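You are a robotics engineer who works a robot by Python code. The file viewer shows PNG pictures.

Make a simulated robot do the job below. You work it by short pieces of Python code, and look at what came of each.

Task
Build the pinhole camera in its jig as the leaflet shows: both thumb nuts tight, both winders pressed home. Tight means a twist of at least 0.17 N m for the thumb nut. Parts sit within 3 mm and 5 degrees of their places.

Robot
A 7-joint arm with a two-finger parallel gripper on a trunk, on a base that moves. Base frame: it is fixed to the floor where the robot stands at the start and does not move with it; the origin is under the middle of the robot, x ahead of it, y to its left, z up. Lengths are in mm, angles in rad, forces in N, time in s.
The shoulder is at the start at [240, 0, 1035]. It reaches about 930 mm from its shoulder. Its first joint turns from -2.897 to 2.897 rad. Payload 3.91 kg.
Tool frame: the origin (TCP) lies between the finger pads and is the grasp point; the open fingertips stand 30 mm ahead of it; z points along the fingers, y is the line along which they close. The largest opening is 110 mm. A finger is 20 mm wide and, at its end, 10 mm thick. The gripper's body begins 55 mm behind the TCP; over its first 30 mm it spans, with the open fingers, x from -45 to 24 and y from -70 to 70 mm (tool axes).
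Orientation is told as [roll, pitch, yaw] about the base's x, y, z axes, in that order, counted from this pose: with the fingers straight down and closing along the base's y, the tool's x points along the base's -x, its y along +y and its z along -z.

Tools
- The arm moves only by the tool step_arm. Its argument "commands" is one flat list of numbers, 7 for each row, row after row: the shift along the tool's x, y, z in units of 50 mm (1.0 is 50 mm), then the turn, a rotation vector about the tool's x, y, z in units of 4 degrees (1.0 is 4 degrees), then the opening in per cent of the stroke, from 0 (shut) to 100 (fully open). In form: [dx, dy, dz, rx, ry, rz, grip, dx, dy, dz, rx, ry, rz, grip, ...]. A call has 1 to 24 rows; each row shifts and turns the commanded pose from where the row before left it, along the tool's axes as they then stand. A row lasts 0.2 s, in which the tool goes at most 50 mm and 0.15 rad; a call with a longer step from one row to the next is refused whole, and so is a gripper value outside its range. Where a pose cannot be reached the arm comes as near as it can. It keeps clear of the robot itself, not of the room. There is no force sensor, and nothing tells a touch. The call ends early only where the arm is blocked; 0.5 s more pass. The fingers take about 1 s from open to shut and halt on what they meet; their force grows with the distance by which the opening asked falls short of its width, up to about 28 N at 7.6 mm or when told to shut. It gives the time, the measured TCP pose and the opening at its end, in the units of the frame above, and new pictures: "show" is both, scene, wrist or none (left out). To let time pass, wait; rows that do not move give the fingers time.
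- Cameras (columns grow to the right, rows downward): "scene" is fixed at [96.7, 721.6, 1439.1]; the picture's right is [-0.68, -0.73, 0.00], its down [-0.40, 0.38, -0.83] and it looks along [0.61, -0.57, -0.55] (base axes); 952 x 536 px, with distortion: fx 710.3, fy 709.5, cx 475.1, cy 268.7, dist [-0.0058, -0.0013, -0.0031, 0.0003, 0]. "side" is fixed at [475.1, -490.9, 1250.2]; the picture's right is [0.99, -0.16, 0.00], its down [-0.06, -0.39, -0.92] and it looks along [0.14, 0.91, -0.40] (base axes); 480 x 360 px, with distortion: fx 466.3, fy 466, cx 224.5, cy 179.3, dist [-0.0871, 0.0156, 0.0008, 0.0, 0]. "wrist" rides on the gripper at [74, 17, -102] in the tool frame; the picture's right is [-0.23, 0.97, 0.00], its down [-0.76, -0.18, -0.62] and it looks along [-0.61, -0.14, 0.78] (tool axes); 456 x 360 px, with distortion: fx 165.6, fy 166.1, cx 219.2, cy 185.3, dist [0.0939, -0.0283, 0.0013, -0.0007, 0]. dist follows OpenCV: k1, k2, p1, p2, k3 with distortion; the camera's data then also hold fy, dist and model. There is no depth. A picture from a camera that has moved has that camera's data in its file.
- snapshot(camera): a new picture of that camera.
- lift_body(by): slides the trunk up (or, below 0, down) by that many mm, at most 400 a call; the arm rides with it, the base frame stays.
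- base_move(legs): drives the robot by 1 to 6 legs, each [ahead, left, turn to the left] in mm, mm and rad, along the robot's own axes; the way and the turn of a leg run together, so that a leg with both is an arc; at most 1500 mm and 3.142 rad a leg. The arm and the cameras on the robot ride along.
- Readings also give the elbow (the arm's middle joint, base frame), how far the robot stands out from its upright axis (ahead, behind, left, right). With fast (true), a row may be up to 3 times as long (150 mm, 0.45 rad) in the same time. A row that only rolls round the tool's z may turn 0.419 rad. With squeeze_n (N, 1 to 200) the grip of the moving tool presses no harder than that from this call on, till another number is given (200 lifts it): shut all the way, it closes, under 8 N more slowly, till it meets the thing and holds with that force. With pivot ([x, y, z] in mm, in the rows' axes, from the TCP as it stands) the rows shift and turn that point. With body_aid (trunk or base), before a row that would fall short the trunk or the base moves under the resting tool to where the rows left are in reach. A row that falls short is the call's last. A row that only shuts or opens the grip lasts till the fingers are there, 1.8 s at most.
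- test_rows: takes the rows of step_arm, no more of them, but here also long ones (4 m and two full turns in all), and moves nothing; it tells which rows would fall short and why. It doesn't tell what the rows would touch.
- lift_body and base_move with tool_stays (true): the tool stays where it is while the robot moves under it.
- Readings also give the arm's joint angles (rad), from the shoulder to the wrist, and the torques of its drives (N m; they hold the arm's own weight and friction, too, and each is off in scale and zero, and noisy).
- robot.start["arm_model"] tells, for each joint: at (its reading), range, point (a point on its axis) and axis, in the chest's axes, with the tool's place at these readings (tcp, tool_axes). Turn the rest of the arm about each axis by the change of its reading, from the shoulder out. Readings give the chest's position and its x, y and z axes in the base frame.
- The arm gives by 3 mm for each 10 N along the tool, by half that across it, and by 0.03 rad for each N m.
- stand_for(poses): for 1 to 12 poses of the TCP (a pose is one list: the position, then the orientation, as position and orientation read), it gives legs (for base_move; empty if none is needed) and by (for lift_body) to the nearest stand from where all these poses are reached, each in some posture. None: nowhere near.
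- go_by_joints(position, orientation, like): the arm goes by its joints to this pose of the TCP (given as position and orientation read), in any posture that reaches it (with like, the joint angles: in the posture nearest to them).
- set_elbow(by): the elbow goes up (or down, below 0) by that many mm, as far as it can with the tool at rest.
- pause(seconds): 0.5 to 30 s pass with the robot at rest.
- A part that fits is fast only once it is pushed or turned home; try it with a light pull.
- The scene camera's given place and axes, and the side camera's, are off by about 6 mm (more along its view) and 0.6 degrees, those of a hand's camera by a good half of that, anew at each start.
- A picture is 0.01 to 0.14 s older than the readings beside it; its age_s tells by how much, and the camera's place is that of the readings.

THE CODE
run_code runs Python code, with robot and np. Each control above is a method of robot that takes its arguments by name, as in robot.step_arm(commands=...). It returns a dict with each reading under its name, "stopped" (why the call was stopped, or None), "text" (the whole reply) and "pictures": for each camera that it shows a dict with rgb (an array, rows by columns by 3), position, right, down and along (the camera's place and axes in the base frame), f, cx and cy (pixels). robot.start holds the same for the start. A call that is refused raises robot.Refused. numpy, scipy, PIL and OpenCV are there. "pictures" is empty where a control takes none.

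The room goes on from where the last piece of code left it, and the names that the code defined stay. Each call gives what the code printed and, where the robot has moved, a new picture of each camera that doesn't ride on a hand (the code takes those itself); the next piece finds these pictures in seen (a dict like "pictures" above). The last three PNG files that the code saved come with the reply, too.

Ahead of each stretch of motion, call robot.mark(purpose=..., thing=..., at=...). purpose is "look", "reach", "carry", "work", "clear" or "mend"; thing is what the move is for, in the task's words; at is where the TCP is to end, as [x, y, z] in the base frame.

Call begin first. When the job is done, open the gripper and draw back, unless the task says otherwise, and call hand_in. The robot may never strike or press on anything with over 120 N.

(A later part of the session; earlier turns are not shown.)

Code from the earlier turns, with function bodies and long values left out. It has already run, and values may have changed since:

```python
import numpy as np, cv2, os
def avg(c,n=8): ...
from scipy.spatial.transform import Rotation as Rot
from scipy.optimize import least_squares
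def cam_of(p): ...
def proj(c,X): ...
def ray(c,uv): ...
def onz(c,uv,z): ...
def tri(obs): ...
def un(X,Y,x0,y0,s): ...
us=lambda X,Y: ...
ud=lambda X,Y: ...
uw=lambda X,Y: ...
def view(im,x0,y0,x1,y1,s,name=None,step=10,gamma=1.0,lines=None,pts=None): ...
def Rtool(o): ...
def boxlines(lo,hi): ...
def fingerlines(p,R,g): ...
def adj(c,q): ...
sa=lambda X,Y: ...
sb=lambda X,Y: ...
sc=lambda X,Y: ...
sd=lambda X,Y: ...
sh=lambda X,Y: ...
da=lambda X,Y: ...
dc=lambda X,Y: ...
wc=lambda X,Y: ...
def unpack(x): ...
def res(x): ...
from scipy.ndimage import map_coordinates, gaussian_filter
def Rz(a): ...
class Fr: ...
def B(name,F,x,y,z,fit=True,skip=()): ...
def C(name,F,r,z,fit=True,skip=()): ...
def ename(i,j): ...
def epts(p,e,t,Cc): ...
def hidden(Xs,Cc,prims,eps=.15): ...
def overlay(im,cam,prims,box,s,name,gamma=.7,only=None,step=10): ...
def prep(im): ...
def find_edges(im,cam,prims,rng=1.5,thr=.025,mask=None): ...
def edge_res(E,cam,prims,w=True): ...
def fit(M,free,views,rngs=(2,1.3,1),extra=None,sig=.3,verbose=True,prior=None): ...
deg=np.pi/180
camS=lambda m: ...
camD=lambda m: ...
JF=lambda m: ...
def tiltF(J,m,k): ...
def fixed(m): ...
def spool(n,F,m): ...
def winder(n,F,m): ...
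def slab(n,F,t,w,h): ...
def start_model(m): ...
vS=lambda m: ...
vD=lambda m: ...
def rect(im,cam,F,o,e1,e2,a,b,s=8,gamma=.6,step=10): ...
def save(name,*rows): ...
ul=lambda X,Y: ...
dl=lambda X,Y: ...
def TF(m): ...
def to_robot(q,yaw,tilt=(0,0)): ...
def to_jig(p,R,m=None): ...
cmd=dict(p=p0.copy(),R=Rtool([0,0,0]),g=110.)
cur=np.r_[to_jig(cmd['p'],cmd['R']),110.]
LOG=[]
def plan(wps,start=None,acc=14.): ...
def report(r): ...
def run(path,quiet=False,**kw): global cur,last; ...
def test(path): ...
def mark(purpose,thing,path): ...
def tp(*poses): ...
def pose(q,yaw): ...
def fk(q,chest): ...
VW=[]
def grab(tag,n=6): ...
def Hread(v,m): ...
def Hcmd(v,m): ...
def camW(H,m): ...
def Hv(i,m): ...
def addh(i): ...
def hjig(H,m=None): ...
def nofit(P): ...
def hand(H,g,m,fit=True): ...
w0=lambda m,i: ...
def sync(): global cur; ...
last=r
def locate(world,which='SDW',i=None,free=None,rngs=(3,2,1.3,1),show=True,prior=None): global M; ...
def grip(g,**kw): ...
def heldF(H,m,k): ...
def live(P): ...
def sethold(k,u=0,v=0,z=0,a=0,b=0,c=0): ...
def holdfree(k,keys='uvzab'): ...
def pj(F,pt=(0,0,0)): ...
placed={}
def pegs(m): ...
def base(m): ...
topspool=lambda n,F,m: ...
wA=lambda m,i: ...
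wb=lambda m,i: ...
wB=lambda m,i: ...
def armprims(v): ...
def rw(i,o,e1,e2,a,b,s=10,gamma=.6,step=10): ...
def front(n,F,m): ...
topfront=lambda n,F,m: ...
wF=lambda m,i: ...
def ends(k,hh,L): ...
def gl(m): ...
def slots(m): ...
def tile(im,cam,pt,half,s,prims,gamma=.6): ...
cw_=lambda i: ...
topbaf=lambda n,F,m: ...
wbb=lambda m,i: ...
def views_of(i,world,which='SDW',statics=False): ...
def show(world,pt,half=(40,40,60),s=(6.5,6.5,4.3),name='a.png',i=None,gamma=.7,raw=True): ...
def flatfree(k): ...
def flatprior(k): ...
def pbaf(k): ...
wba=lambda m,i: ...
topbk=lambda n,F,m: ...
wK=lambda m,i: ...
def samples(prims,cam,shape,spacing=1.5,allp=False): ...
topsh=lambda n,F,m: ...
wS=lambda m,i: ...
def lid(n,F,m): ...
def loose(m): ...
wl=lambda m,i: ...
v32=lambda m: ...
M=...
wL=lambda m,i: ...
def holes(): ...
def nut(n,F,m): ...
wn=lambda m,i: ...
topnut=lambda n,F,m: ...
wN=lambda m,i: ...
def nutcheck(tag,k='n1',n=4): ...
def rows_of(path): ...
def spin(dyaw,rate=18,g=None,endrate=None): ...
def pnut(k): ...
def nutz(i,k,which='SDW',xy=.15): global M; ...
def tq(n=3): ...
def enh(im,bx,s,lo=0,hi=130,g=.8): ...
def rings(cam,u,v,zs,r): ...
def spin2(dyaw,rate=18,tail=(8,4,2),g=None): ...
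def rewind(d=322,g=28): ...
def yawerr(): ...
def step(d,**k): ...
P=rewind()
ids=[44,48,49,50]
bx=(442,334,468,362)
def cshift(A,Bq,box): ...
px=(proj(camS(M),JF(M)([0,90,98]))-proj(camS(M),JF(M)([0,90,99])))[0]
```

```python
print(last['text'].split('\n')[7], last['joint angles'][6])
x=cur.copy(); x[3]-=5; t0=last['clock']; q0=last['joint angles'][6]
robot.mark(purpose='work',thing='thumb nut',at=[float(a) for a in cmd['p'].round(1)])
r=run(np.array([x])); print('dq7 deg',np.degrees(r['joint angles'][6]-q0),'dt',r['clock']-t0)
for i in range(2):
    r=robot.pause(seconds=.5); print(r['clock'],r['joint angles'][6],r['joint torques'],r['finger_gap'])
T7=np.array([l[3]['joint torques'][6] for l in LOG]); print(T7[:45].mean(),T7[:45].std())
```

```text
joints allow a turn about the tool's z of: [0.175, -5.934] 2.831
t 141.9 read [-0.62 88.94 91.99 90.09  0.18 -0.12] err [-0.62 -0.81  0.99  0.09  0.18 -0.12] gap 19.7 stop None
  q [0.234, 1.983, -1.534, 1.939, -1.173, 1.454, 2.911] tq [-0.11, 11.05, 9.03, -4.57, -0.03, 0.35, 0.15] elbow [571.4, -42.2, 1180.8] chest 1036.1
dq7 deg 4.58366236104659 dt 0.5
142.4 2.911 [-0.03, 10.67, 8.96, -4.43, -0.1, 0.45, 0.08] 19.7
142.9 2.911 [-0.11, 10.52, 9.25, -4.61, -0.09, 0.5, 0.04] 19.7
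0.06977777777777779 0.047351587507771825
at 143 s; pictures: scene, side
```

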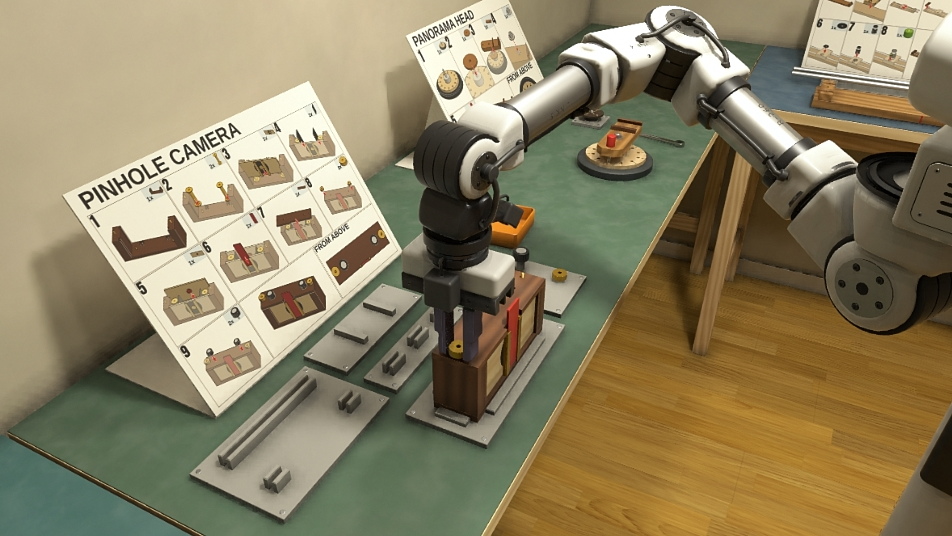

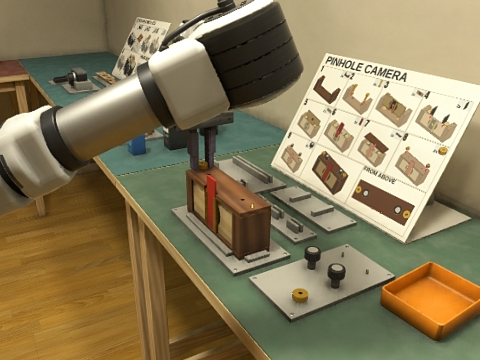

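```python
prev=None
for c_,p_,R_,r_ in LOG:
    Rm=Rtool(r_['orientation']); e=Rot.from_matrix(R_.T@Rm).as_rotvec()/deg
    print('%6.1f yaw %7.1f dq7 %6.2f  err about tool xyz'%(r_['clock'],c_[3],0 if prev is None else r_['joint angles'][6]-prev),e.round(2),'tq567',r_['joint torques'][4:],'gap',r_['finger_gap'])
    prev=r_['joint angles'][6]
```

```text
3.5 yaw   -90.0 dq7   0.00  err about tool xyz [-0.06 -0.06 -0.06] tq567 [-0.07, 0.1, -0.03] gap 46.1
   5.9 yaw   -90.0 dq7  -0.05  err about tool xyz [-0.12 -0.1  -0.18] tq567 [-0.04, 0.18, 0.09] gap 46.1
   7.4 yaw   -90.0 dq7   0.00  err about tool xyz [-0.12 -0.1  -0.18] tq567 [-0.09, 0.16, 0.09] gap 24.6
  10.4 yaw   -90.0 dq7   0.49  err about tool xyz [-0.12 -0.1  -0.18] tq567 [-0.12, 0.08, 0.11] gap 24.0
  11.3 yaw   -90.0 dq7   0.00  err about tool xyz [-0.   -0.1  -0.18] tq567 [-0.03, 0.18, 0.01] gap 24.0
  11.8 yaw   -90.0 dq7   0.00  err about tool xyz [-0.   -0.1  -0.18] tq567 [-0.07, 0.11, 0.04] gap 44.3
  14.6 yaw   -90.0 dq7  -0.57  err about tool xyz [-0.   -0.05 -0.18] tq567 [-0.1, 0.1, 0.07] gap 44.3
  16.0 yaw   -90.0 dq7   0.00  err about tool xyz [-0.   -0.05 -0.18] tq567 [-0.01, 0.21, 0.14] gap 24.2
  19.7 yaw   -90.0 dq7   0.79  err about tool xyz [-0.06  0.01 -0.24] tq567 [-0.15, -0.02, 0.08] gap 24.2
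  20.6 yaw   -90.0 dq7   0.00  err about tool xyz [-0.06  0.01 -0.24] tq567 [-0.01, 0.21, 0.12] gap 24.2
  21.4 yaw   -90.0 dq7   0.00  err about tool xyz [-0.06  0.01 -0.24] tq567 [-0.01, 0.09, 0.06] gap 36.3
  24.2 yaw   -90.2 dq7  -0.18  err about tool xyz [-0.   -0.04  0.14] tq567 [-0.07, 0.06, 0.1] gap 32.1
  25.2 yaw   -90.0 dq7   0.00  err about tool xyz [-0.12 -0.05 -0.17] tq567 [-0.08, 0.11, 0.06] gap 32.1
  26.2 yaw   -90.0 dq7   0.00  err about tool xyz [-0.12 -0.05 -0.17] tq567 [-0.08, 0.14, 0.02] gap 4.2
  29.5 yaw   -90.0 dq7   0.10  err about tool xyz [-0.12 -0.05 -0.17] tq567 [-0.12, 0.19, -0.02] gap 4.1
  30.8 yaw   -90.2 dq7   0.01  err about tool xyz [-0.06 -0.05  0.08] tq567 [-0.01, 0.09, 0.13] gap 4.1
  32.5 yaw   -90.2 dq7   0.03  err about tool xyz [-0.   -0.1   0.14] tq567 [-0.09, 0.08, 0.05] gap 4.1
  33.3 yaw   -90.2 dq7   0.00  err about tool xyz [-0.   -0.1   0.14] tq567 [-0.05, 0.11, 0.09] gap 19.9
  35.9 yaw   -90.1 dq7  -0.30  err about tool xyz [-0.    0.3  -0.28] tq567 [-0.05, 0.05, 0.13] gap 24.2
  36.5 yaw   -90.1 dq7   0.00  err about tool xyz [-0.    0.3  -0.28] tq567 [-0.02, 0.12, 0.07] gap 2.8
  40.5 yaw  -180.0 dq7   1.69  err about tool xyz [-0.05  0.12 -0.22] tq567 [-0.12, 0.06, -0.01] gap 2.8
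  41.7 yaw  -180.2 dq7   0.01  err about tool xyz [-0.05  0.17  0.09] tq567 [-0.13, 0.04, 0.05] gap 2.8
  43.3 yaw  -180.1 dq7   0.02  err about tool xyz [-0.05 -0.03  0.19] tq567 [-0.13, 0.04, 0.05] gap 2.8
  44.0 yaw  -180.1 dq7   0.00  err about tool xyz [-0.05 -0.03  0.19] tq567 [-0.09, 0.13, 0.07] gap 9.8
  47.9 yaw   -90.1 dq7  -1.63  err about tool xyz [ 0.29 -0.05 -0.16] tq567 [-0.12, 0.02, 0.1] gap 23.8
  48.7 yaw   -90.1 dq7   0.00  err about tool xyz [ 0.17 -0.05 -0.16] tq567 [-0.05, 0.12, 0.14] gap 2.8
  52.7 yaw  -180.1 dq7   1.76  err about tool xyz [ 0.3  -0.06 -0.15] tq567 [-0.12, 0.21, -0.03] gap 2.8
  53.7 yaw  -180.1 dq7   0.00  err about tool xyz [ 0.18  0.06 -0.27] tq567 [-0.14, 0.08, 0.07] gap 2.8
  55.2 yaw  -180.1 dq7   0.02  err about tool xyz [ 0.3  -0.06 -0.27] tq567 [-0.08, 0.05, 0.07] gap 2.8
  56.0 yaw  -180.1 dq7   0.00  err about tool xyz [ 0.3   0.06 -0.27] tq567 [-0.02, 0.1, 0.05] gap 9.6
  60.0 yaw   -90.1 dq7  -1.94  err about tool xyz [-0.17  0.07  0.12] tq567 [-0.2, 0.01, 0.14] gap 25.6
  60.8 yaw   -90.1 dq7   0.00  err about tool xyz [-0.17  0.07  0.12] tq567 [-0.08, 0.09, 0.07] gap 4.0
  64.0 yaw   -90.2 dq7   0.25  err about tool xyz [-0.17  0.07  0.02] tq567 [-0.04, 0.04, 0.13] gap 4.0
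  65.1 yaw   -90.0 dq7   0.00  err about tool xyz [-0.17  0.06  0.17] tq567 [-0.13, 0.09, 0.09] gap 4.0
  66.8 yaw   -90.0 dq7   0.02  err about tool xyz [-0.17 -0.05  0.17] tq567 [0.1, 0.3, 0.13] gap 4.0
  67.5 yaw   -90.0 dq7  -0.00  err about tool xyz [-0.   -0.11  0.06] tq567 [0.01, 0.13, 0.06] gap 19.6
  70.0 yaw   -90.1 dq7  -0.30  err about tool xyz [-0.12  0.07  0.01] tq567 [-0.09, 0.08, 0.09] gap 23.2
  70.7 yaw   -90.1 dq7   0.00  err about tool xyz [-0.12  0.07  0.01] tq567 [-0.05, 0.13, 0.13] gap 1.9
  73.3 yaw   -90.3 dq7   0.36  err about tool xyz [ 0.06  0.18 -0.19] tq567 [-0.09, 0.09, 0.02] gap 1.9
  74.7 yaw   -90.3 dq7   0.01  err about tool xyz [-0.06  0.13 -0.24] tq567 [0.06, 0.21, 0.05] gap 1.9
  76.4 yaw   -90.3 dq7   0.02  err about tool xyz [ 0.06  0.18 -0.36] tq567 [-0.27, 0.15, -0.01] gap 1.9
  77.2 yaw   -90.3 dq7   0.01  err about tool xyz [-0.12  0.24  0.27] tq567 [-0.03, 0.11, 0.1] gap 18.0
  80.3 yaw   -90.2 dq7  -0.46  err about tool xyz [0.11 0.01 0.13] tq567 [-0.1, 0.09, 0.0] gap 76.8
  81.5 yaw   -90.2 dq7   0.00  err about tool xyz [0.11 0.01 0.13] tq567 [-0.05, 0.15, 0.06] gap 58.0
  84.4 yaw   -90.2 dq7   0.45  err about tool xyz [0.11 0.13 0.13] tq567 [-0.12, 0.12, 0.11] gap 58.0
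  85.4 yaw   -90.2 dq7   0.01  err about tool xyz [0.11 0.01 0.13] tq567 [-0.12, 0.1, -0.01] gap 58.0
  86.9 yaw   -90.0 dq7   0.01  err about tool xyz [ 0.11 -0.24  0.23] tq567 [-0.2, -0.1, -0.01] gap 58.0
  87.7 yaw   -90.0 dq7   0.00  err about tool xyz [ 0.11 -0.24  0.23] tq567 [0.01, 0.09, 0.06] gap 72.0
  91.1 yaw   -90.1 dq7  -0.48  err about tool xyz [ 0.06  0.24 -0.05] tq567 [0.0, 0.16, 0.08] gap 37.8
  92.4 yaw   -90.1 dq7   0.00  err about tool xyz [-0.06  0.24 -0.05] tq567 [-0.03, 0.12, 0.07] gap 34.8
  93.6 yaw   -90.1 dq7   0.00  err about tool xyz [ 0.06  0.24 -0.05] tq567 [-0.07, 0.08, 0.02] gap 20.8
  98.8 yaw    58.0 dq7  -2.02  err about tool xyz [0.21 0.02 0.23] tq567 [-0.08, 0.01, 0.15] gap 20.8
  99.5 yaw    58.0 dq7   0.00  err about tool xyz [ 0.22 -0.1   0.34] tq567 [0.01, 0.27, 0.0] gap 20.8
 100.3 yaw    58.0 dq7   0.01  err about tool xyz [ 0.22 -0.1   0.23] tq567 [-0.08, 0.22, -0.02] gap 20.8
 100.9 yaw    58.0 dq7   0.00  err about tool xyz [ 0.22 -0.1   0.34] tq567 [-0.15, 0.02, 0.08] gap 20.8
 101.5 yaw    58.0 dq7   0.00  err about tool xyz [ 0.22 -0.1   0.34] tq567 [-0.04, 0.0, 0.09] gap 20.8
 104.1 yaw  -107.0 dq7   2.84  err about tool xyz [-0.05 -0.14  0.35] tq567 [-0.04, -0.08, 0.03] gap 19.8
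 106.5 yaw  -265.0 dq7   2.73  err about tool xyz [ 0.23 -0.06  0.44] tq567 [0.18, 0.11, 0.12] gap 19.8
 110.7 yaw    57.0 dq7  -5.55  err about tool xyz [-0.19 -0.04 -0.03] tq567 [0.06, 0.26, 0.08] gap 29.8
 111.7 yaw    57.0 dq7   0.00  err about tool xyz [-0.19 -0.04 -0.08] tq567 [-0.05, 0.18, 0.06] gap 20.6
 112.8 yaw    45.0 dq7   0.21  err about tool xyz [-0.08  0.12  0.12] tq567 [0.17, -0.52, 0.1] gap 19.9
 116.7 yaw  -107.0 dq7   2.59  err about tool xyz [-0.05  0.43  0.01] tq567 [-0.11, 0.53, 0.1] gap 19.9
 119.3 yaw  -265.0 dq7   2.75  err about tool xyz [ 0.   -0.01  0.04] tq567 [0.28, -0.41, 0.08] gap 19.9
 124.0 yaw    57.0 dq7  -5.56  err about tool xyz [-0.13 -0.04 -0.2 ] tq567 [-0.06, 0.13, 0.07] gap 20.4
 128.6 yaw  -265.0 dq7   5.56  err about tool xyz [0.   0.22 0.22] tq567 [-0.11, 0.2, 0.03] gap 19.9
 134.5 yaw    57.0 dq7  -5.56  err about tool xyz [-0.13 -0.21  0.03] tq567 [-0.11, 0.09, 0.04] gap 20.4
 137.9 yaw  -133.0 dq7   3.27  err about tool xyz [ 0.19 -0.01  0.14] tq567 [-0.08, 0.11, 0.03] gap 19.7
 139.7 yaw  -199.0 dq7   1.14  err about tool xyz [ 0.32 -0.06  0.14] tq567 [-0.01, -0.1, 0.1] gap 19.7
 141.4 yaw  -265.0 dq7   1.13  err about tool xyz [ 0.06 -0.18  0.16] tq567 [0.07, -0.01, 0.1] gap 19.7
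 141.9 yaw  -270.0 dq7   0.08  err about tool xyz [ 0.12 -0.18 -0.09] tq567 [-0.03, 0.35, 0.15] gap 19.7
at 143 s; pictures: none, as the robot has not moved
```

```python
pa=plan([dict(z=86,s=3)]); robot.mark(purpose='work',thing='thumb nut',at=[float(a) for a in to_robot(pa[-1][:3],pa[-1][3])[0].round(1)])
run(pa); v=grab('pushL',6); nutz(len(VW)-1,'NL','SW')
print('hole shift',cshift(VW[50]['S'],v['S'],(453,342,461,350))/px[1])
r=robot.pause(seconds=1); last=r; report(r); v=grab('pushL2',6); nutz(len(VW)-1,'NL','SW')
```

```text
t 143.5 read [ 0.21 89.14 92.19 90.09  0.13 -0.12] err [ 0.21 -0.61  6.19  0.09  0.13 -0.12] gap 19.7 stop None
  q [0.232, 1.983, -1.538, 1.939, -1.175, 1.452, 2.913] tq [-1.56, 8.5, 5.27, -1.62, -0.2, -0.22, 0.11] elbow [570.6, -38.3, 1179.1] chest 1036.4
n [643, 1511] med res px 0.09 | h51_0 0.10(0.04), h51_1 -0.70(0.07), h51_2 4.17(0.12), h51_3 -2.99(0.91), h51_4 -0.30(0.49), h51_5 -0.12(0.57), NLu -0.11(0.10), NLv 89.87(0.12), NLz 98.21(0.19)
hand [ 0.1  89.05 90.17 89.99 -0.17 -0.02]
hole shift [-0.          0.20344393]
t 144.5 read [ 0.24 89.23 92.19 90.09  0.13 -0.12] err [ 0.24 -0.52  6.19  0.09  0.13 -0.12] gap 19.7 stop None
  q [0.232, 1.983, -1.538, 1.939, -1.175, 1.452, 2.913] tq [-0.98, 8.86, 5.54, -2.44, -0.03, -0.07, 0.03] elbow [570.6, -38.3, 1179.1] chest 1036.2
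n [644, 1064] med res px 0.13 | h52_0 0.18(0.05), h52_1 -0.77(0.07), h52_2 2.13(0.14), h52_3 15.34(1.27), h52_4 6.35(0.61), h52_5 -4.12(0.73), NLu -0.12(0.11), NLv 89.93(0.13), NLz 98.28(0.19)
hand [ 0.18 88.98 88.13 89.76  0.88  0.36]
at 145 s; pictures: scene, side
```

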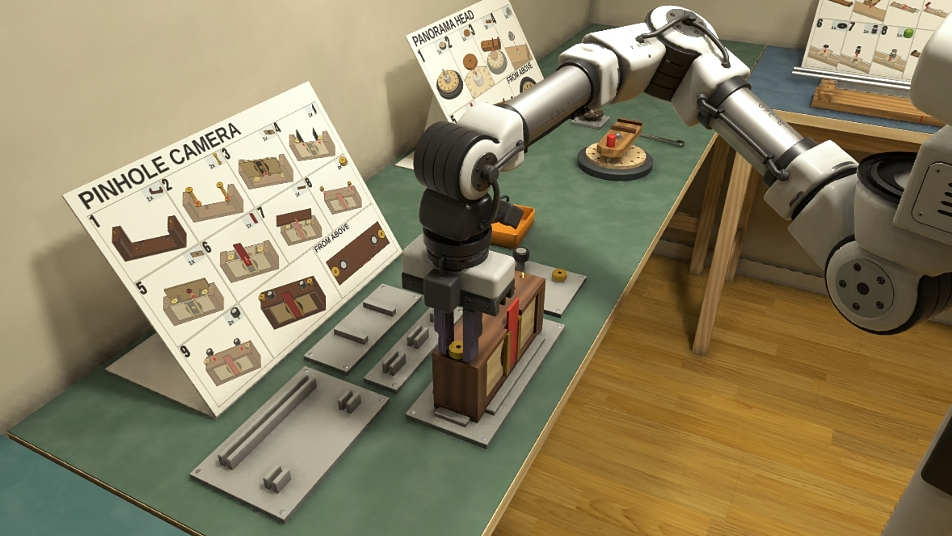

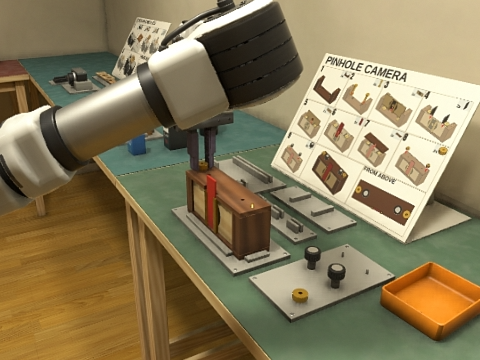

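```python
x=cur.copy(); x[2]=90.8; x[6]=28; P=np.vstack([x]); cur_save=cur.copy()
mark('work','thumb nut',P); run(P,quiet=True)
P=spin(270,rate=23.5,g=28); y=P[-1].copy(); y[6]=0; run(np.vstack([P,y]),quiet=True)
for d in (-45,-45,-45,-45,-45):
    if step(d,rate=16,tail=(6,3))>.2: break
tq(3)
```

```text
yaw -45 lag 0.15 tq7 0.12 gap 20.0 
yaw -90 lag -0.17 tq7 0.10 gap 20.0 
yaw -135 lag 0.09 tq7 0.02 gap 20.0 
yaw -180 lag 0.17 tq7 0.19 gap 20.0 
yaw -225 lag 0.35 tq7 0.28 gap 20.0 
tq7 [0.28 0.18 0.12] mean [-0.35 10.95  9.98 -4.25 -0.05  0.12  0.19]
at 158 s; pictures: scene, side
```

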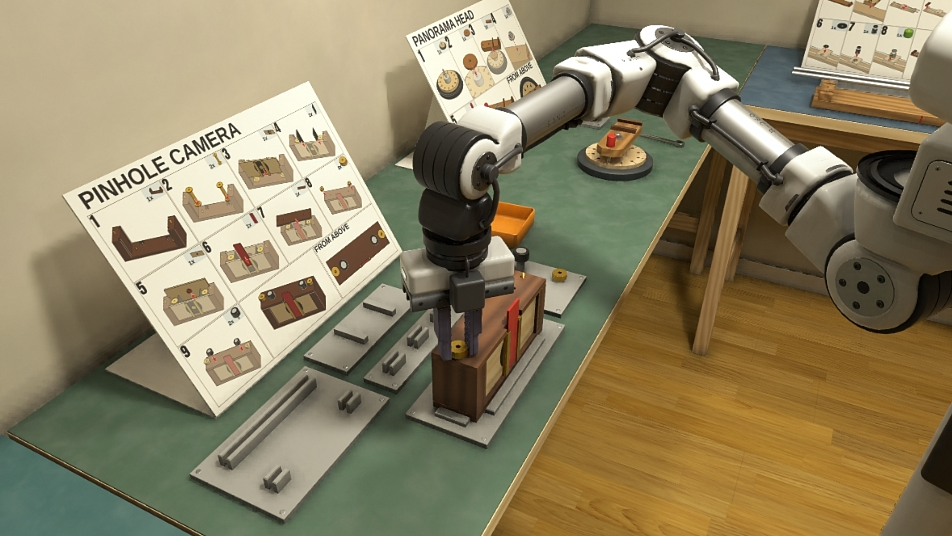

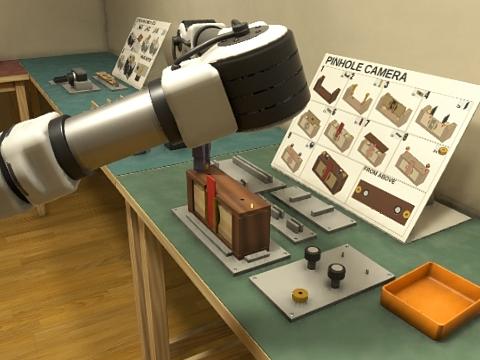

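```python
import inspect
p=spin(-35,rate=8)
mark('work','left thumb nut',p)
r=run(p,squeeze_n=200)
print(last['joint torques'],yawerr(),last['finger_gap'])
tq(3)
```

```text
t 159.3 read [  0.41  89.58  91.39 100.4    0.01  -0.35] err [ 0.41 -0.17  0.59  0.4   0.01 -0.35] gap 19.5 stop None
  q [0.23, 1.927, -1.497, 1.941, -1.216, 1.506, 2.752] tq [0.02, 10.48, 8.89, -3.93, 0.23, 0.6, 0.35] elbow [575.3, -40.9, 1164.3] chest 1035.1
[0.02, 10.48, 8.89, -3.93, 0.23, 0.6, 0.35] 0.3998174477238763 19.5
tq7 [0.35 0.16 0.14] mean [ 0.24 10.28  9.12 -3.76  0.14  0.61  0.22]
at 160 s; pictures: scene, side
```

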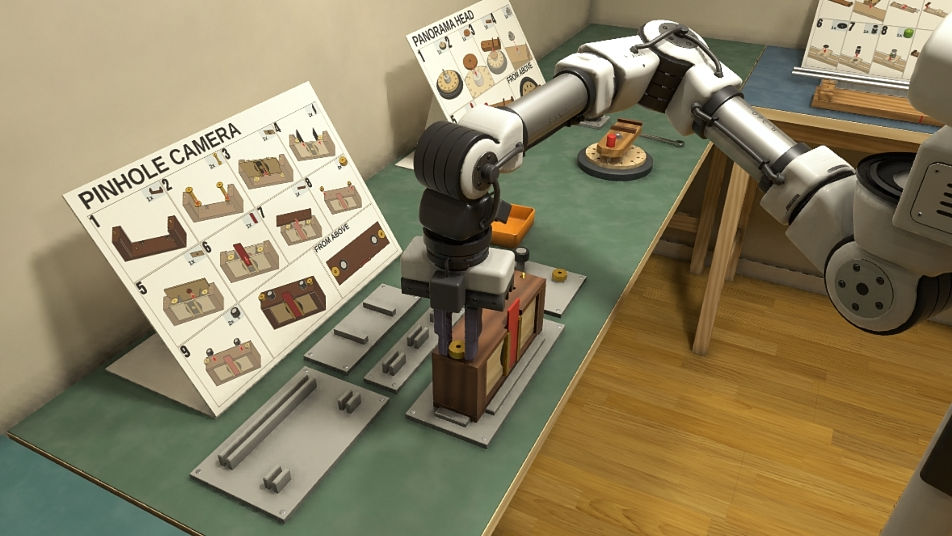

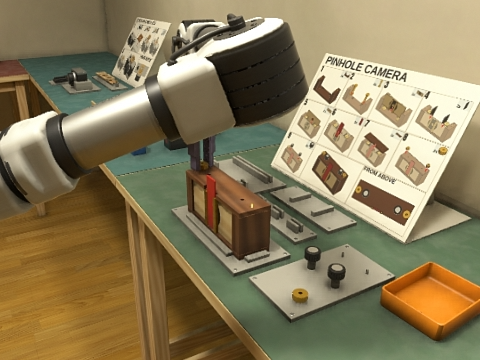

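```python
for c,p_,R_,r in LOG[-45:]:
    q=to_jig(np.array(r['position']),Rtool(r['orientation']))
    print('t %.1f cmd yaw %.0f z %.1f g %.0f  lag %.2f zerr %.2f tq7 %.2f q7 %.3f gap %.1f'%(r['time'] if 'time' in r else -1,c[3],c[2],c[6],((q[3]-c[3]+180)%360)-180,q[2]-c[2],r['joint torques'][6],[v for k,v in r.items() if 'angle' in k][0][6],r['finger_gap']))
print(last.keys())
print(last['text'])
```

```text
t -1.0 cmd yaw -90 z 55.5 g 0  lag -0.17 zerr 1.80 tq7 0.13 q7 -0.342 gap 4.0
t -1.0 cmd yaw -90 z 55.5 g 20  lag -0.06 zerr 1.80 tq7 0.06 q7 -0.347 gap 19.6
t -1.0 cmd yaw -90 z 79.0 g 24  lag -0.01 zerr 1.07 tq7 0.09 q7 -0.642 gap 23.2
t -1.0 cmd yaw -90 z 79.0 g 0  lag -0.01 zerr 0.97 tq7 0.13 q7 -0.642 gap 1.9
t -1.0 cmd yaw -90 z 162.0 g 0  lag 0.19 zerr 1.45 tq7 0.02 q7 -0.279 gap 1.9
t -1.0 cmd yaw -90 z 150.0 g 0  lag 0.24 zerr 0.24 tq7 0.05 q7 -0.272 gap 1.9
t -1.0 cmd yaw -90 z 88.7 g 0  lag 0.36 zerr 2.35 tq7 -0.01 q7 -0.257 gap 1.9
t -1.0 cmd yaw -90 z 88.7 g 18  lag -0.27 zerr 0.95 tq7 0.10 q7 -0.248 gap 18.0
t -1.0 cmd yaw -90 z 7.8 g 77  lag -0.13 zerr 2.08 tq7 0.00 q7 -0.709 gap 76.8
t -1.0 cmd yaw -90 z 7.8 g 0  lag -0.13 zerr 1.88 tq7 0.06 q7 -0.709 gap 58.0
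t -1.0 cmd yaw -90 z 98.0 g 0  lag -0.13 zerr 2.19 tq7 0.11 q7 -0.262 gap 58.0
t -1.0 cmd yaw -90 z 92.0 g 0  lag -0.13 zerr 0.18 tq7 -0.01 q7 -0.250 gap 58.0
t -1.0 cmd yaw -90 z 75.0 g 0  lag -0.23 zerr 1.18 tq7 -0.01 q7 -0.244 gap 58.0
t -1.0 cmd yaw -90 z 75.0 g 72  lag -0.23 zerr 1.18 tq7 0.06 q7 -0.244 gap 72.0
t -1.0 cmd yaw -90 z 5.6 g 38  lag 0.05 zerr 2.23 tq7 0.08 q7 -0.728 gap 37.8
t -1.0 cmd yaw -90 z 5.1 g 30  lag 0.05 zerr 0.93 tq7 0.07 q7 -0.724 gap 34.8
t -1.0 cmd yaw -90 z 5.1 g 0  lag 0.05 zerr 0.83 tq7 0.02 q7 -0.724 gap 20.8
t -1.0 cmd yaw 58 z 111.5 g 0  lag -0.23 zerr 0.87 tq7 0.15 q7 -2.744 gap 20.8
t -1.0 cmd yaw 58 z 104.0 g 0  lag -0.34 zerr 0.29 tq7 0.00 q7 -2.740 gap 20.8
t -1.0 cmd yaw 58 z 97.0 g 0  lag -0.23 zerr 0.69 tq7 -0.02 q7 -2.735 gap 20.8
t -1.0 cmd yaw 58 z 95.0 g 0  lag -0.34 zerr -0.11 tq7 0.08 q7 -2.733 gap 20.8
t -1.0 cmd yaw 58 z 92.5 g 0  lag -0.34 zerr 2.29 tq7 0.09 q7 -2.733 gap 20.8
t -1.0 cmd yaw -107 z 92.5 g 0  lag -0.35 zerr 1.99 tq7 0.03 q7 0.106 gap 19.8
t -1.0 cmd yaw -265 z 92.5 g 0  lag -0.44 zerr 1.79 tq7 0.12 q7 2.836 gap 19.8
t -1.0 cmd yaw 57 z 92.5 g 30  lag 0.03 zerr 0.79 tq7 0.08 q7 -2.714 gap 29.8
t -1.0 cmd yaw 57 z 92.5 g 0  lag 0.08 zerr 0.89 tq7 0.06 q7 -2.714 gap 20.6
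t -1.0 cmd yaw 45 z 92.5 g 0  lag -0.12 zerr 0.89 tq7 0.10 q7 -2.505 gap 19.9
t -1.0 cmd yaw -107 z 91.0 g 0  lag -0.01 zerr 0.39 tq7 0.10 q7 0.086 gap 19.9
t -1.0 cmd yaw -265 z 91.0 g 0  lag -0.04 zerr -0.01 tq7 0.08 q7 2.840 gap 19.9
t -1.0 cmd yaw 57 z 91.0 g 0  lag 0.20 zerr 0.69 tq7 0.07 q7 -2.716 gap 20.4
t -1.0 cmd yaw -265 z 91.0 g 0  lag -0.22 zerr 0.59 tq7 0.03 q7 2.848 gap 19.9
t -1.0 cmd yaw 57 z 91.0 g 0  lag -0.03 zerr 1.19 tq7 0.04 q7 -2.710 gap 20.4
t -1.0 cmd yaw -133 z 91.0 g 0  lag -0.14 zerr 0.69 tq7 0.03 q7 0.559 gap 19.7
t -1.0 cmd yaw -199 z 91.0 g 0  lag -0.14 zerr 0.69 tq7 0.10 q7 1.702 gap 19.7
t -1.0 cmd yaw -265 z 91.0 g 0  lag -0.16 zerr 0.79 tq7 0.10 q7 2.831 gap 19.7
t -1.0 cmd yaw -270 z 91.0 g 0  lag 0.09 zerr 0.99 tq7 0.15 q7 2.911 gap 19.7
t -1.0 cmd yaw -270 z 86.0 g 0  lag 0.09 zerr 6.19 tq7 0.11 q7 2.913 gap 19.7
t -1.0 cmd yaw -270 z 90.8 g 28  lag 0.09 zerr 1.49 tq7 0.07 q7 2.913 gap 27.9
t -1.0 cmd yaw -0 z 90.8 g 0  lag 0.19 zerr 1.49 tq7 0.07 q7 -1.724 gap 20.0
t -1.0 cmd yaw -45 z 90.8 g 0  lag 0.15 zerr 1.39 tq7 0.12 q7 -0.956 gap 20.0
t -1.0 cmd yaw -90 z 90.8 g 0  lag -0.17 zerr 0.09 tq7 0.10 q7 -0.190 gap 20.0
t -1.0 cmd yaw -135 z 90.8 g 0  lag 0.09 zerr 0.09 tq7 0.02 q7 0.579 gap 20.0
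t -1.0 cmd yaw -180 z 90.8 g 0  lag 0.17 zerr 0.89 tq7 0.19 q7 1.374 gap 20.0
t -1.0 cmd yaw -225 z 90.8 g 0  lag 0.35 zerr 0.49 tq7 0.28 q7 2.152 gap 20.0
t -1.0 cmd yaw -260 z 90.8 g 0  lag 0.40 zerr 0.59 tq7 0.35 q7 2.752 gap 19.5
dict_keys(['stopped', 'text', 'clock', 'position', 'orientation', 'finger_gap', 'joint angles', 'joint torques', 'elbow', "joints allow a turn about the tool's z of", 'trunk travel left (down, up)', 'robot x, y, heading', 'stands out', 'chest position', 'chest axes', 'pictures'])
clock: 159.3
position: [558.2, 319.6, 947.4]
orientation: [-0.005, 0.001, 2.101]
finger_gap: 19.5
joint angles: [0.23, 1.927, -1.497, 1.941, -1.216, 1.506, 2.752]
joint torques: [0.02, 10.48, 8.89, -3.93, 0.23, 0.6, 0.35]
elbow: [575.3, -40.9, 1164.3]
joints allow a turn about the tool's z of: [0.349, -5.76]
trunk travel left (down, up): [-550.0, 132.0]
robot x, y, heading: [-1.7, 1.2, -0.002]
stands out: [648.0, 340.0, 368.0, 340.0]
chest position: [140.4, 0.2, 1035.1]
chest axes: [[1.0, 0.0, -0.0002], [0.0, 1.0, -0.0002], [0.0002, 0.0002, 1.0]]
at 160 s; pictures: none, as the robot has not moved
```

```python
p=spin(-14,rate=7)
mark('work','left thumb nut',p)
r=run(p,show='wrist')
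print(last['joint torques'],yawerr(),last['finger_gap'])
from PIL import Image
im=r['pictures']['wrist']['rgb']
Image.fromarray(im).resize((im.shape[1]*2,im.shape[0]*2),Image.BICUBIC).save('w.png')
```

```text
t 161.5 read [ 1.76 90.21 91.09 86.48 -0.16  0.01] err [ 1.76  0.46  0.29  0.48 -0.16  0.01] gap 19.5 stop None
  q [0.229, 1.944, -1.513, 1.936, -1.201, 1.492, 2.988] tq [0.08, 10.75, 8.46, -2.99, 0.14, 0.15, 0.34] elbow [575.0, -42.3, 1170.5] chest 1034.6
[0.08, 10.75, 8.46, -2.99, 0.14, 0.15, 0.34] 0.4766683421712514 19.5
at 161 s; pictures: scene, side, w.png
```

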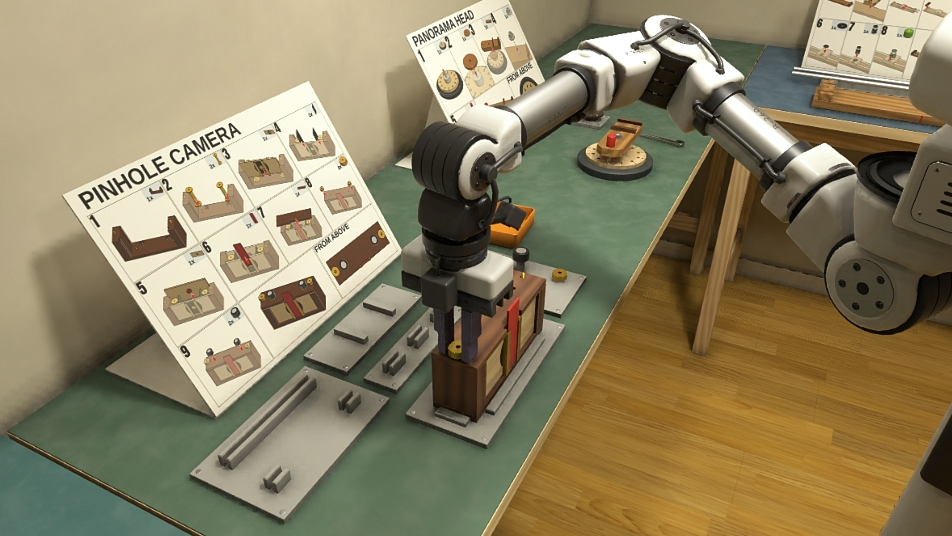

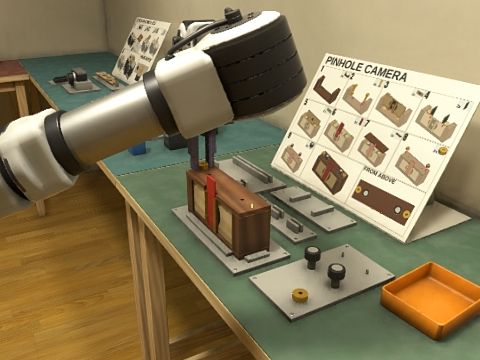

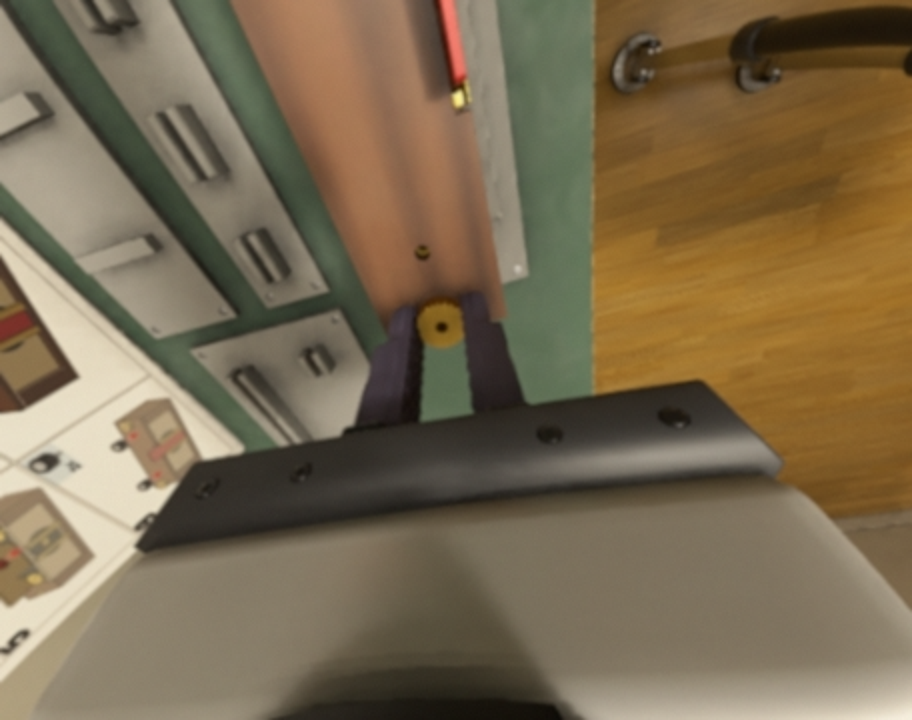

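```python
x=cur.copy(); x[6]=32
p1=plan([dict(z=128,yaw=-262,g=34,s=24,r=18),dict(u=-5.8,v=-227.9,z=122,yaw=-105,g=38,r=55),dict(z=45,yaw=-90,r=10),dict(z=5.3,s=20)],start=x)
p=np.vstack([x,p1])
np.set_printoptions(suppress=True,linewidth=150)
print(len(p)); print(p.round(1))
print(test(p[:24]))
```

```text
32
[[   0.    89.8   90.8 -274.     0.     0.    32. ]
 [   0.    89.8   95.4 -272.5    0.     0.    32.2]
 [   0.    89.8  106.6 -268.9    0.     0.    32.9]
 [  -0.    89.7  118.7 -265.     0.     0.    33.5]
 [  -0.    87.9  125.9 -261.8    0.     0.    33.9]
 [  -0.1   82.6  127.9 -258.5    0.     0.    34.1]
 [  -0.3   73.1  127.7 -253.7    0.     0.    34.2]
 [  -0.6   58.9  127.4 -246.8    0.     0.    34.4]
 [  -0.9   43.2  127.1 -239.     0.     0.    34.6]
 [  -1.1   27.5  126.8 -231.2    0.     0.    34.8]
 [  -1.4   11.7  126.5 -223.4    0.     0.    35. ]
 [  -1.7   -4.   126.2 -215.7    0.     0.    35.2]
 [  -2.   -19.7  125.9 -207.9    0.     0.    35.4]
 [  -2.3  -35.4  125.6 -200.1    0.     0.    35.6]
 [  -2.6  -51.1  125.3 -192.4    0.     0.    35.8]
 [  -2.9  -66.9  125.  -184.6    0.     0.    36. ]
 [  -3.1  -82.6  124.7 -176.8    0.     0.    36.2]
 [  -3.4  -98.3  124.4 -169.1    0.     0.    36.4]
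 [  -3.7 -114.   124.2 -161.3    0.     0.    36.6]
 [  -4.  -129.7  123.9 -153.5    0.     0.    36.8]
 [  -4.3 -145.5  123.6 -145.7    0.     0.    37. ]
 [  -4.6 -161.2  123.3 -138.     0.     0.    37.2]
 [  -4.9 -176.9  123.  -130.2    0.     0.    37.4]
 [  -5.2 -192.6  122.7 -122.4    0.     0.    37.6]
 [  -5.4 -207.1  122.4 -115.3    0.     0.    37.7]
 [  -5.6 -217.7  119.3 -109.5    0.     0.    37.9]
 [  -5.7 -224.9  107.8 -103.7    0.     0.    38. ]
 [  -5.8 -227.9   85.4  -97.9    0.     0.    38. ]
 [  -5.8 -227.9   54.6  -91.9    0.     0.    38. ]
 [  -5.8 -227.9   31.3  -90.     0.     0.    38. ]
 [  -5.8 -227.9   12.9  -90.     0.     0.    38. ]
 [  -5.8 -227.9    5.3  -90.     0.     0.    38. ]]
24 rows ['every row is in reach']
None
at 161 s; pictures: scene, side
```

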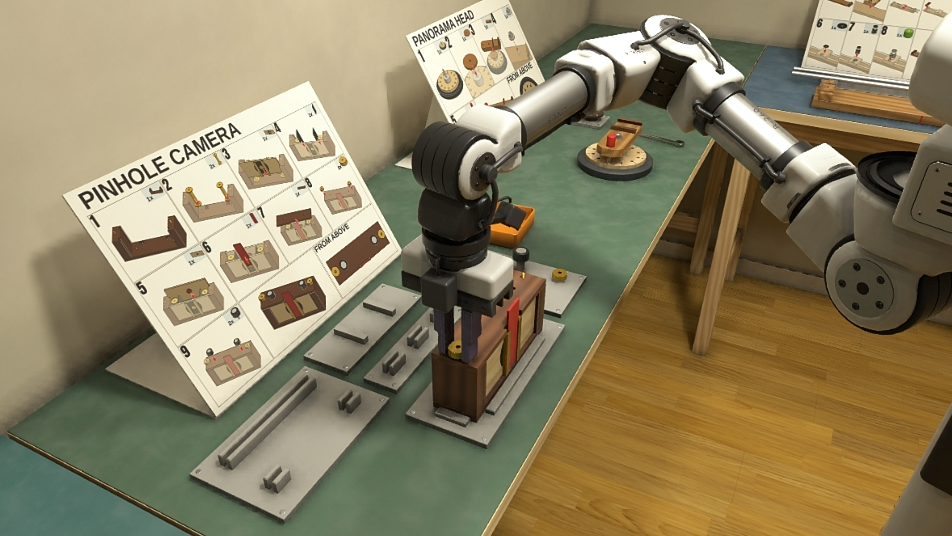

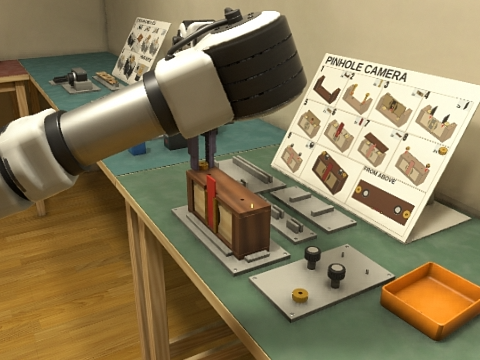

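```python
x=cur.copy(); x[6]=32
p=np.vstack([x,plan([dict(z=124,yaw=-256,g=34,s=24)],start=x)])
mark('clear','left thumb nut',p); run(p,quiet=True)
p=plan([dict(u=-5.8,v=-227.9,z=124,yaw=-112,g=38,r=55),dict(z=20,yaw=-90)])
print(len(p))
mark('reach','second thumb nut',p); run(p)
placed['NL']=pnut('NL')
v=grab('n2 hover',4)
h=locate(wn,which='SDW')
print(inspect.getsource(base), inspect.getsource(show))
```

```text
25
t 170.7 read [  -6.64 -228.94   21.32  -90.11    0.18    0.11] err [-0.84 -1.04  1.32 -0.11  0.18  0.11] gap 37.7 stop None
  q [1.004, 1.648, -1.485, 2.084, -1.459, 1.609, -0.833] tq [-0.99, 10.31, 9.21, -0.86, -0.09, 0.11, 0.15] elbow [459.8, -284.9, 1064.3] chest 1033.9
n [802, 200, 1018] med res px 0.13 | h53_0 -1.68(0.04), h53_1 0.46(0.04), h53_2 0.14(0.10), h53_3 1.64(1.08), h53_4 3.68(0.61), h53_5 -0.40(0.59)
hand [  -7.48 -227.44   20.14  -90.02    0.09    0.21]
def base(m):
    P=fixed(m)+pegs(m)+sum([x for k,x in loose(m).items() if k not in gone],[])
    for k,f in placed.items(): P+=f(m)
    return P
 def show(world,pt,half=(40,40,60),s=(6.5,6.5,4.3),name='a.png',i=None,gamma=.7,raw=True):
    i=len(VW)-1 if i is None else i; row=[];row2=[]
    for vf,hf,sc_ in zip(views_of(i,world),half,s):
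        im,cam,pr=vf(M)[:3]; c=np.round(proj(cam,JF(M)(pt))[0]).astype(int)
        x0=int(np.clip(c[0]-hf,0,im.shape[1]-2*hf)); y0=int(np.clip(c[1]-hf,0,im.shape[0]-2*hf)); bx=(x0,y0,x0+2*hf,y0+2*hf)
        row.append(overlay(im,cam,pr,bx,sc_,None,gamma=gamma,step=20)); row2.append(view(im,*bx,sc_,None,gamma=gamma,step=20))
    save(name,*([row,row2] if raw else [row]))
at 171 s; pictures: scene, side
```

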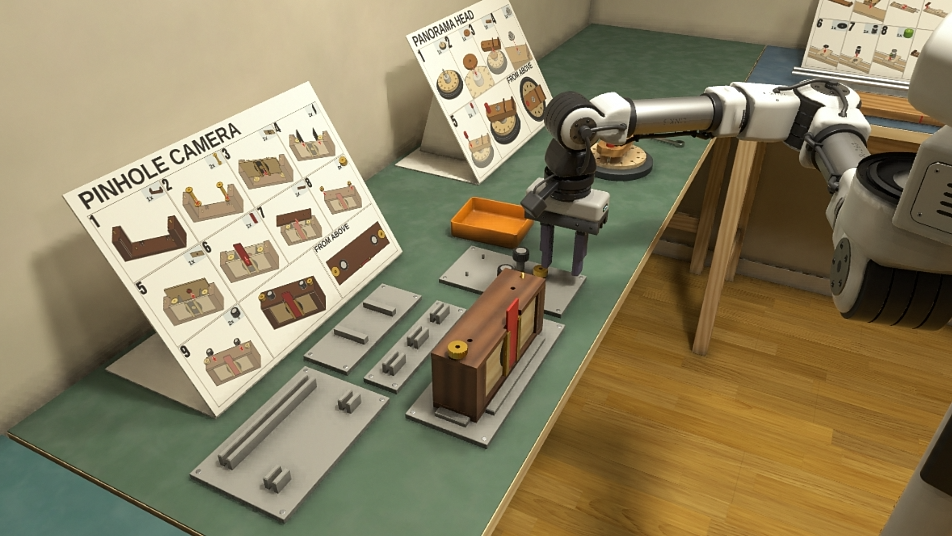

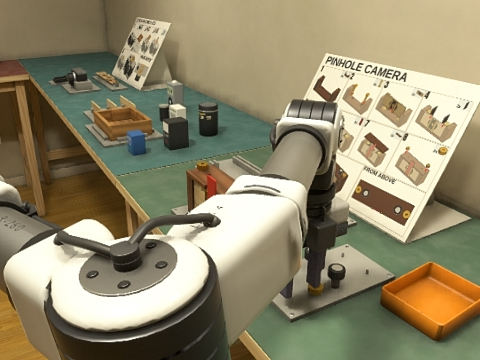

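```python
show(wn,[-5,-227.7,12],half=(50,50,80),s=(5,5,3.1))
r=robot.snapshot(camera='wrist'); im=r['pictures']['wrist']['rgb']
Image.fromarray(im).resize((im.shape[1]*2,im.shape[0]*2),Image.BICUBIC).save('w.png')
print(M['n2u'] if 'n2u' in M else [k for k in M if k.startswith('n')])
```

```text
-4.9473606105801995
at 171 s; pictures: a.png, w.png
```

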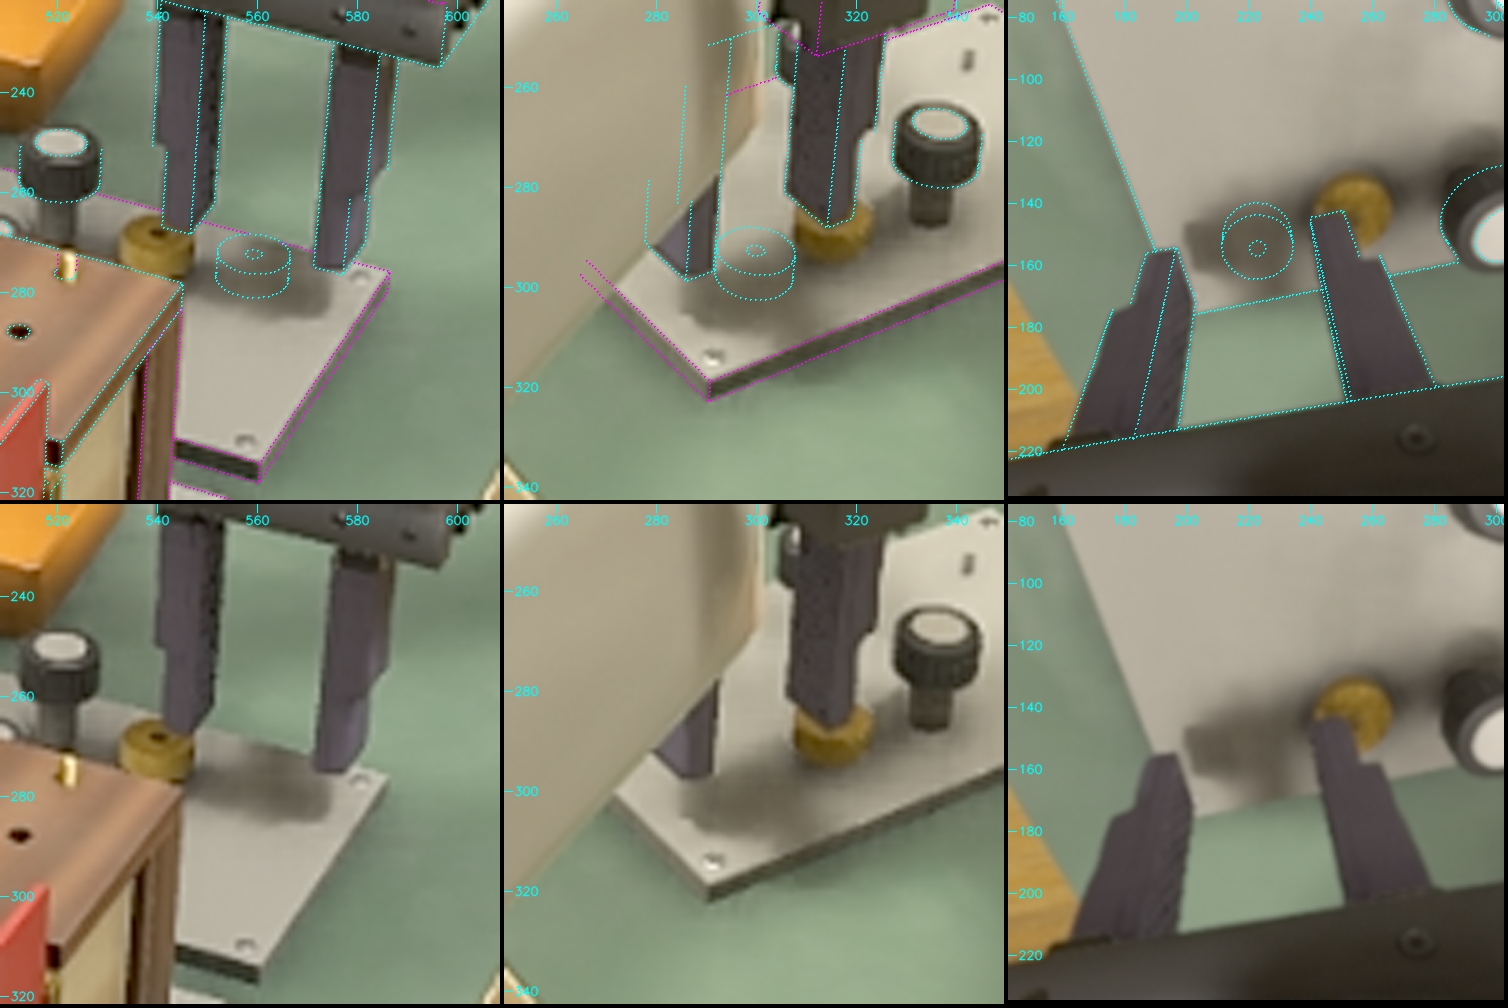

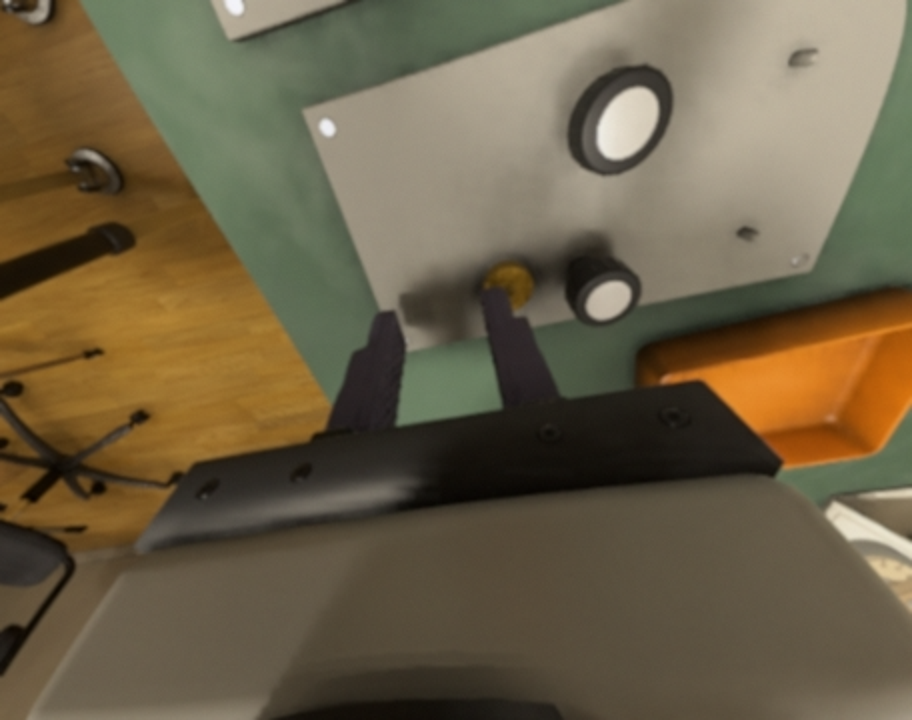

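```python
print({k:round(M[k],2) for k in M if k[:2] in('n1','n2','w1','w2','NL')})
M['n2u']=26.; M['n2v']=-226.
h=locate(wn,which='SDW',free={'n2u':3,'n2v':3,'w1u':1,'w1v':1,'w2u':1,'w2v':1},rngs=(4,3,2,1.3,1))
show(wn,[25,-227.7,12],half=(50,50,80),s=(5,5,3.1))
for c,p_,R_,r in LOG[-3:]:
    print(c, to_jig(np.array(r['position']),Rtool(r['orientation'])).round(2), r['stopped'])
print(p.round(1)[-8:])
```

```text
{'n1u': np.float64(-6.16), 'n1v': np.float64(-188.06), 'n2u': np.float64(-4.95), 'n2v': np.float64(-227.68), 'w1u': np.float64(60.2), 'w1v': np.float64(-171.87), 'w2u': np.float64(60.09), 'w2v': np.float64(-227.91), 'n1_u': np.float64(0.1), 'n1_v': np.float64(0.95), 'n1_z': np.float64(7.75), 'n1_a': np.float64(0.02), 'n1_b': np.float64(-0.05), 'n1_c': 0, 'NLu': np.float64(-0.12), 'NLv': np.float64(89.93), 'NLz': np.float64(98.28)}
n [815, 214, 1057] med res px 0.13 | h53_0 -1.66(0.05), h53_1 0.47(0.04), h53_2 0.16(0.10), h53_3 1.54(1.17), h53_4 3.76(0.62), h53_5 -0.29(0.69), n2u 25.07(0.12), n2v -224.82(0.13), w1u 60.21(0.08), w1v -171.77(0.09), w2u 60.15(0.09), w2v -227.87(0.12)
hand [  -7.46 -227.43   20.16  -90.02    0.09    0.22]
[   0.     89.75  124.   -256.      0.      0.     34.  ] [  0.7   90.53 123.89 103.84   0.17   0.04] None
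[  -5.8        -227.9          26.49194792  -91.37329667    0.            0.           38.        ] [  -5.11 -229.58   27.52  -91.31    0.08    0.23] None
[  -5.8 -227.9   20.   -90.     0.     0.    38. ] [  -6.64 -228.94   21.32  -90.11    0.18    0.11] None
[[  -5.3 -198.9  124.  -125.2    0.     0.    37.6]
 [  -5.5 -212.2  123.1 -118.9    0.     0.    37.8]
 [  -5.7 -221.4  115.  -113.     0.     0.    37.9]
 [  -5.8 -226.6   98.4 -107.2    0.     0.    38. ]
 [  -5.8 -227.9   73.1 -101.2    0.     0.    38. ]
 [  -5.8 -227.9   44.3  -95.1    0.     0.    38. ]
 [  -5.8 -227.9   26.5  -91.4    0.     0.    38. ]
 [  -5.8 -227.9   20.   -90.     0.     0.    38. ]]
at 171 s; pictures: a.png
```

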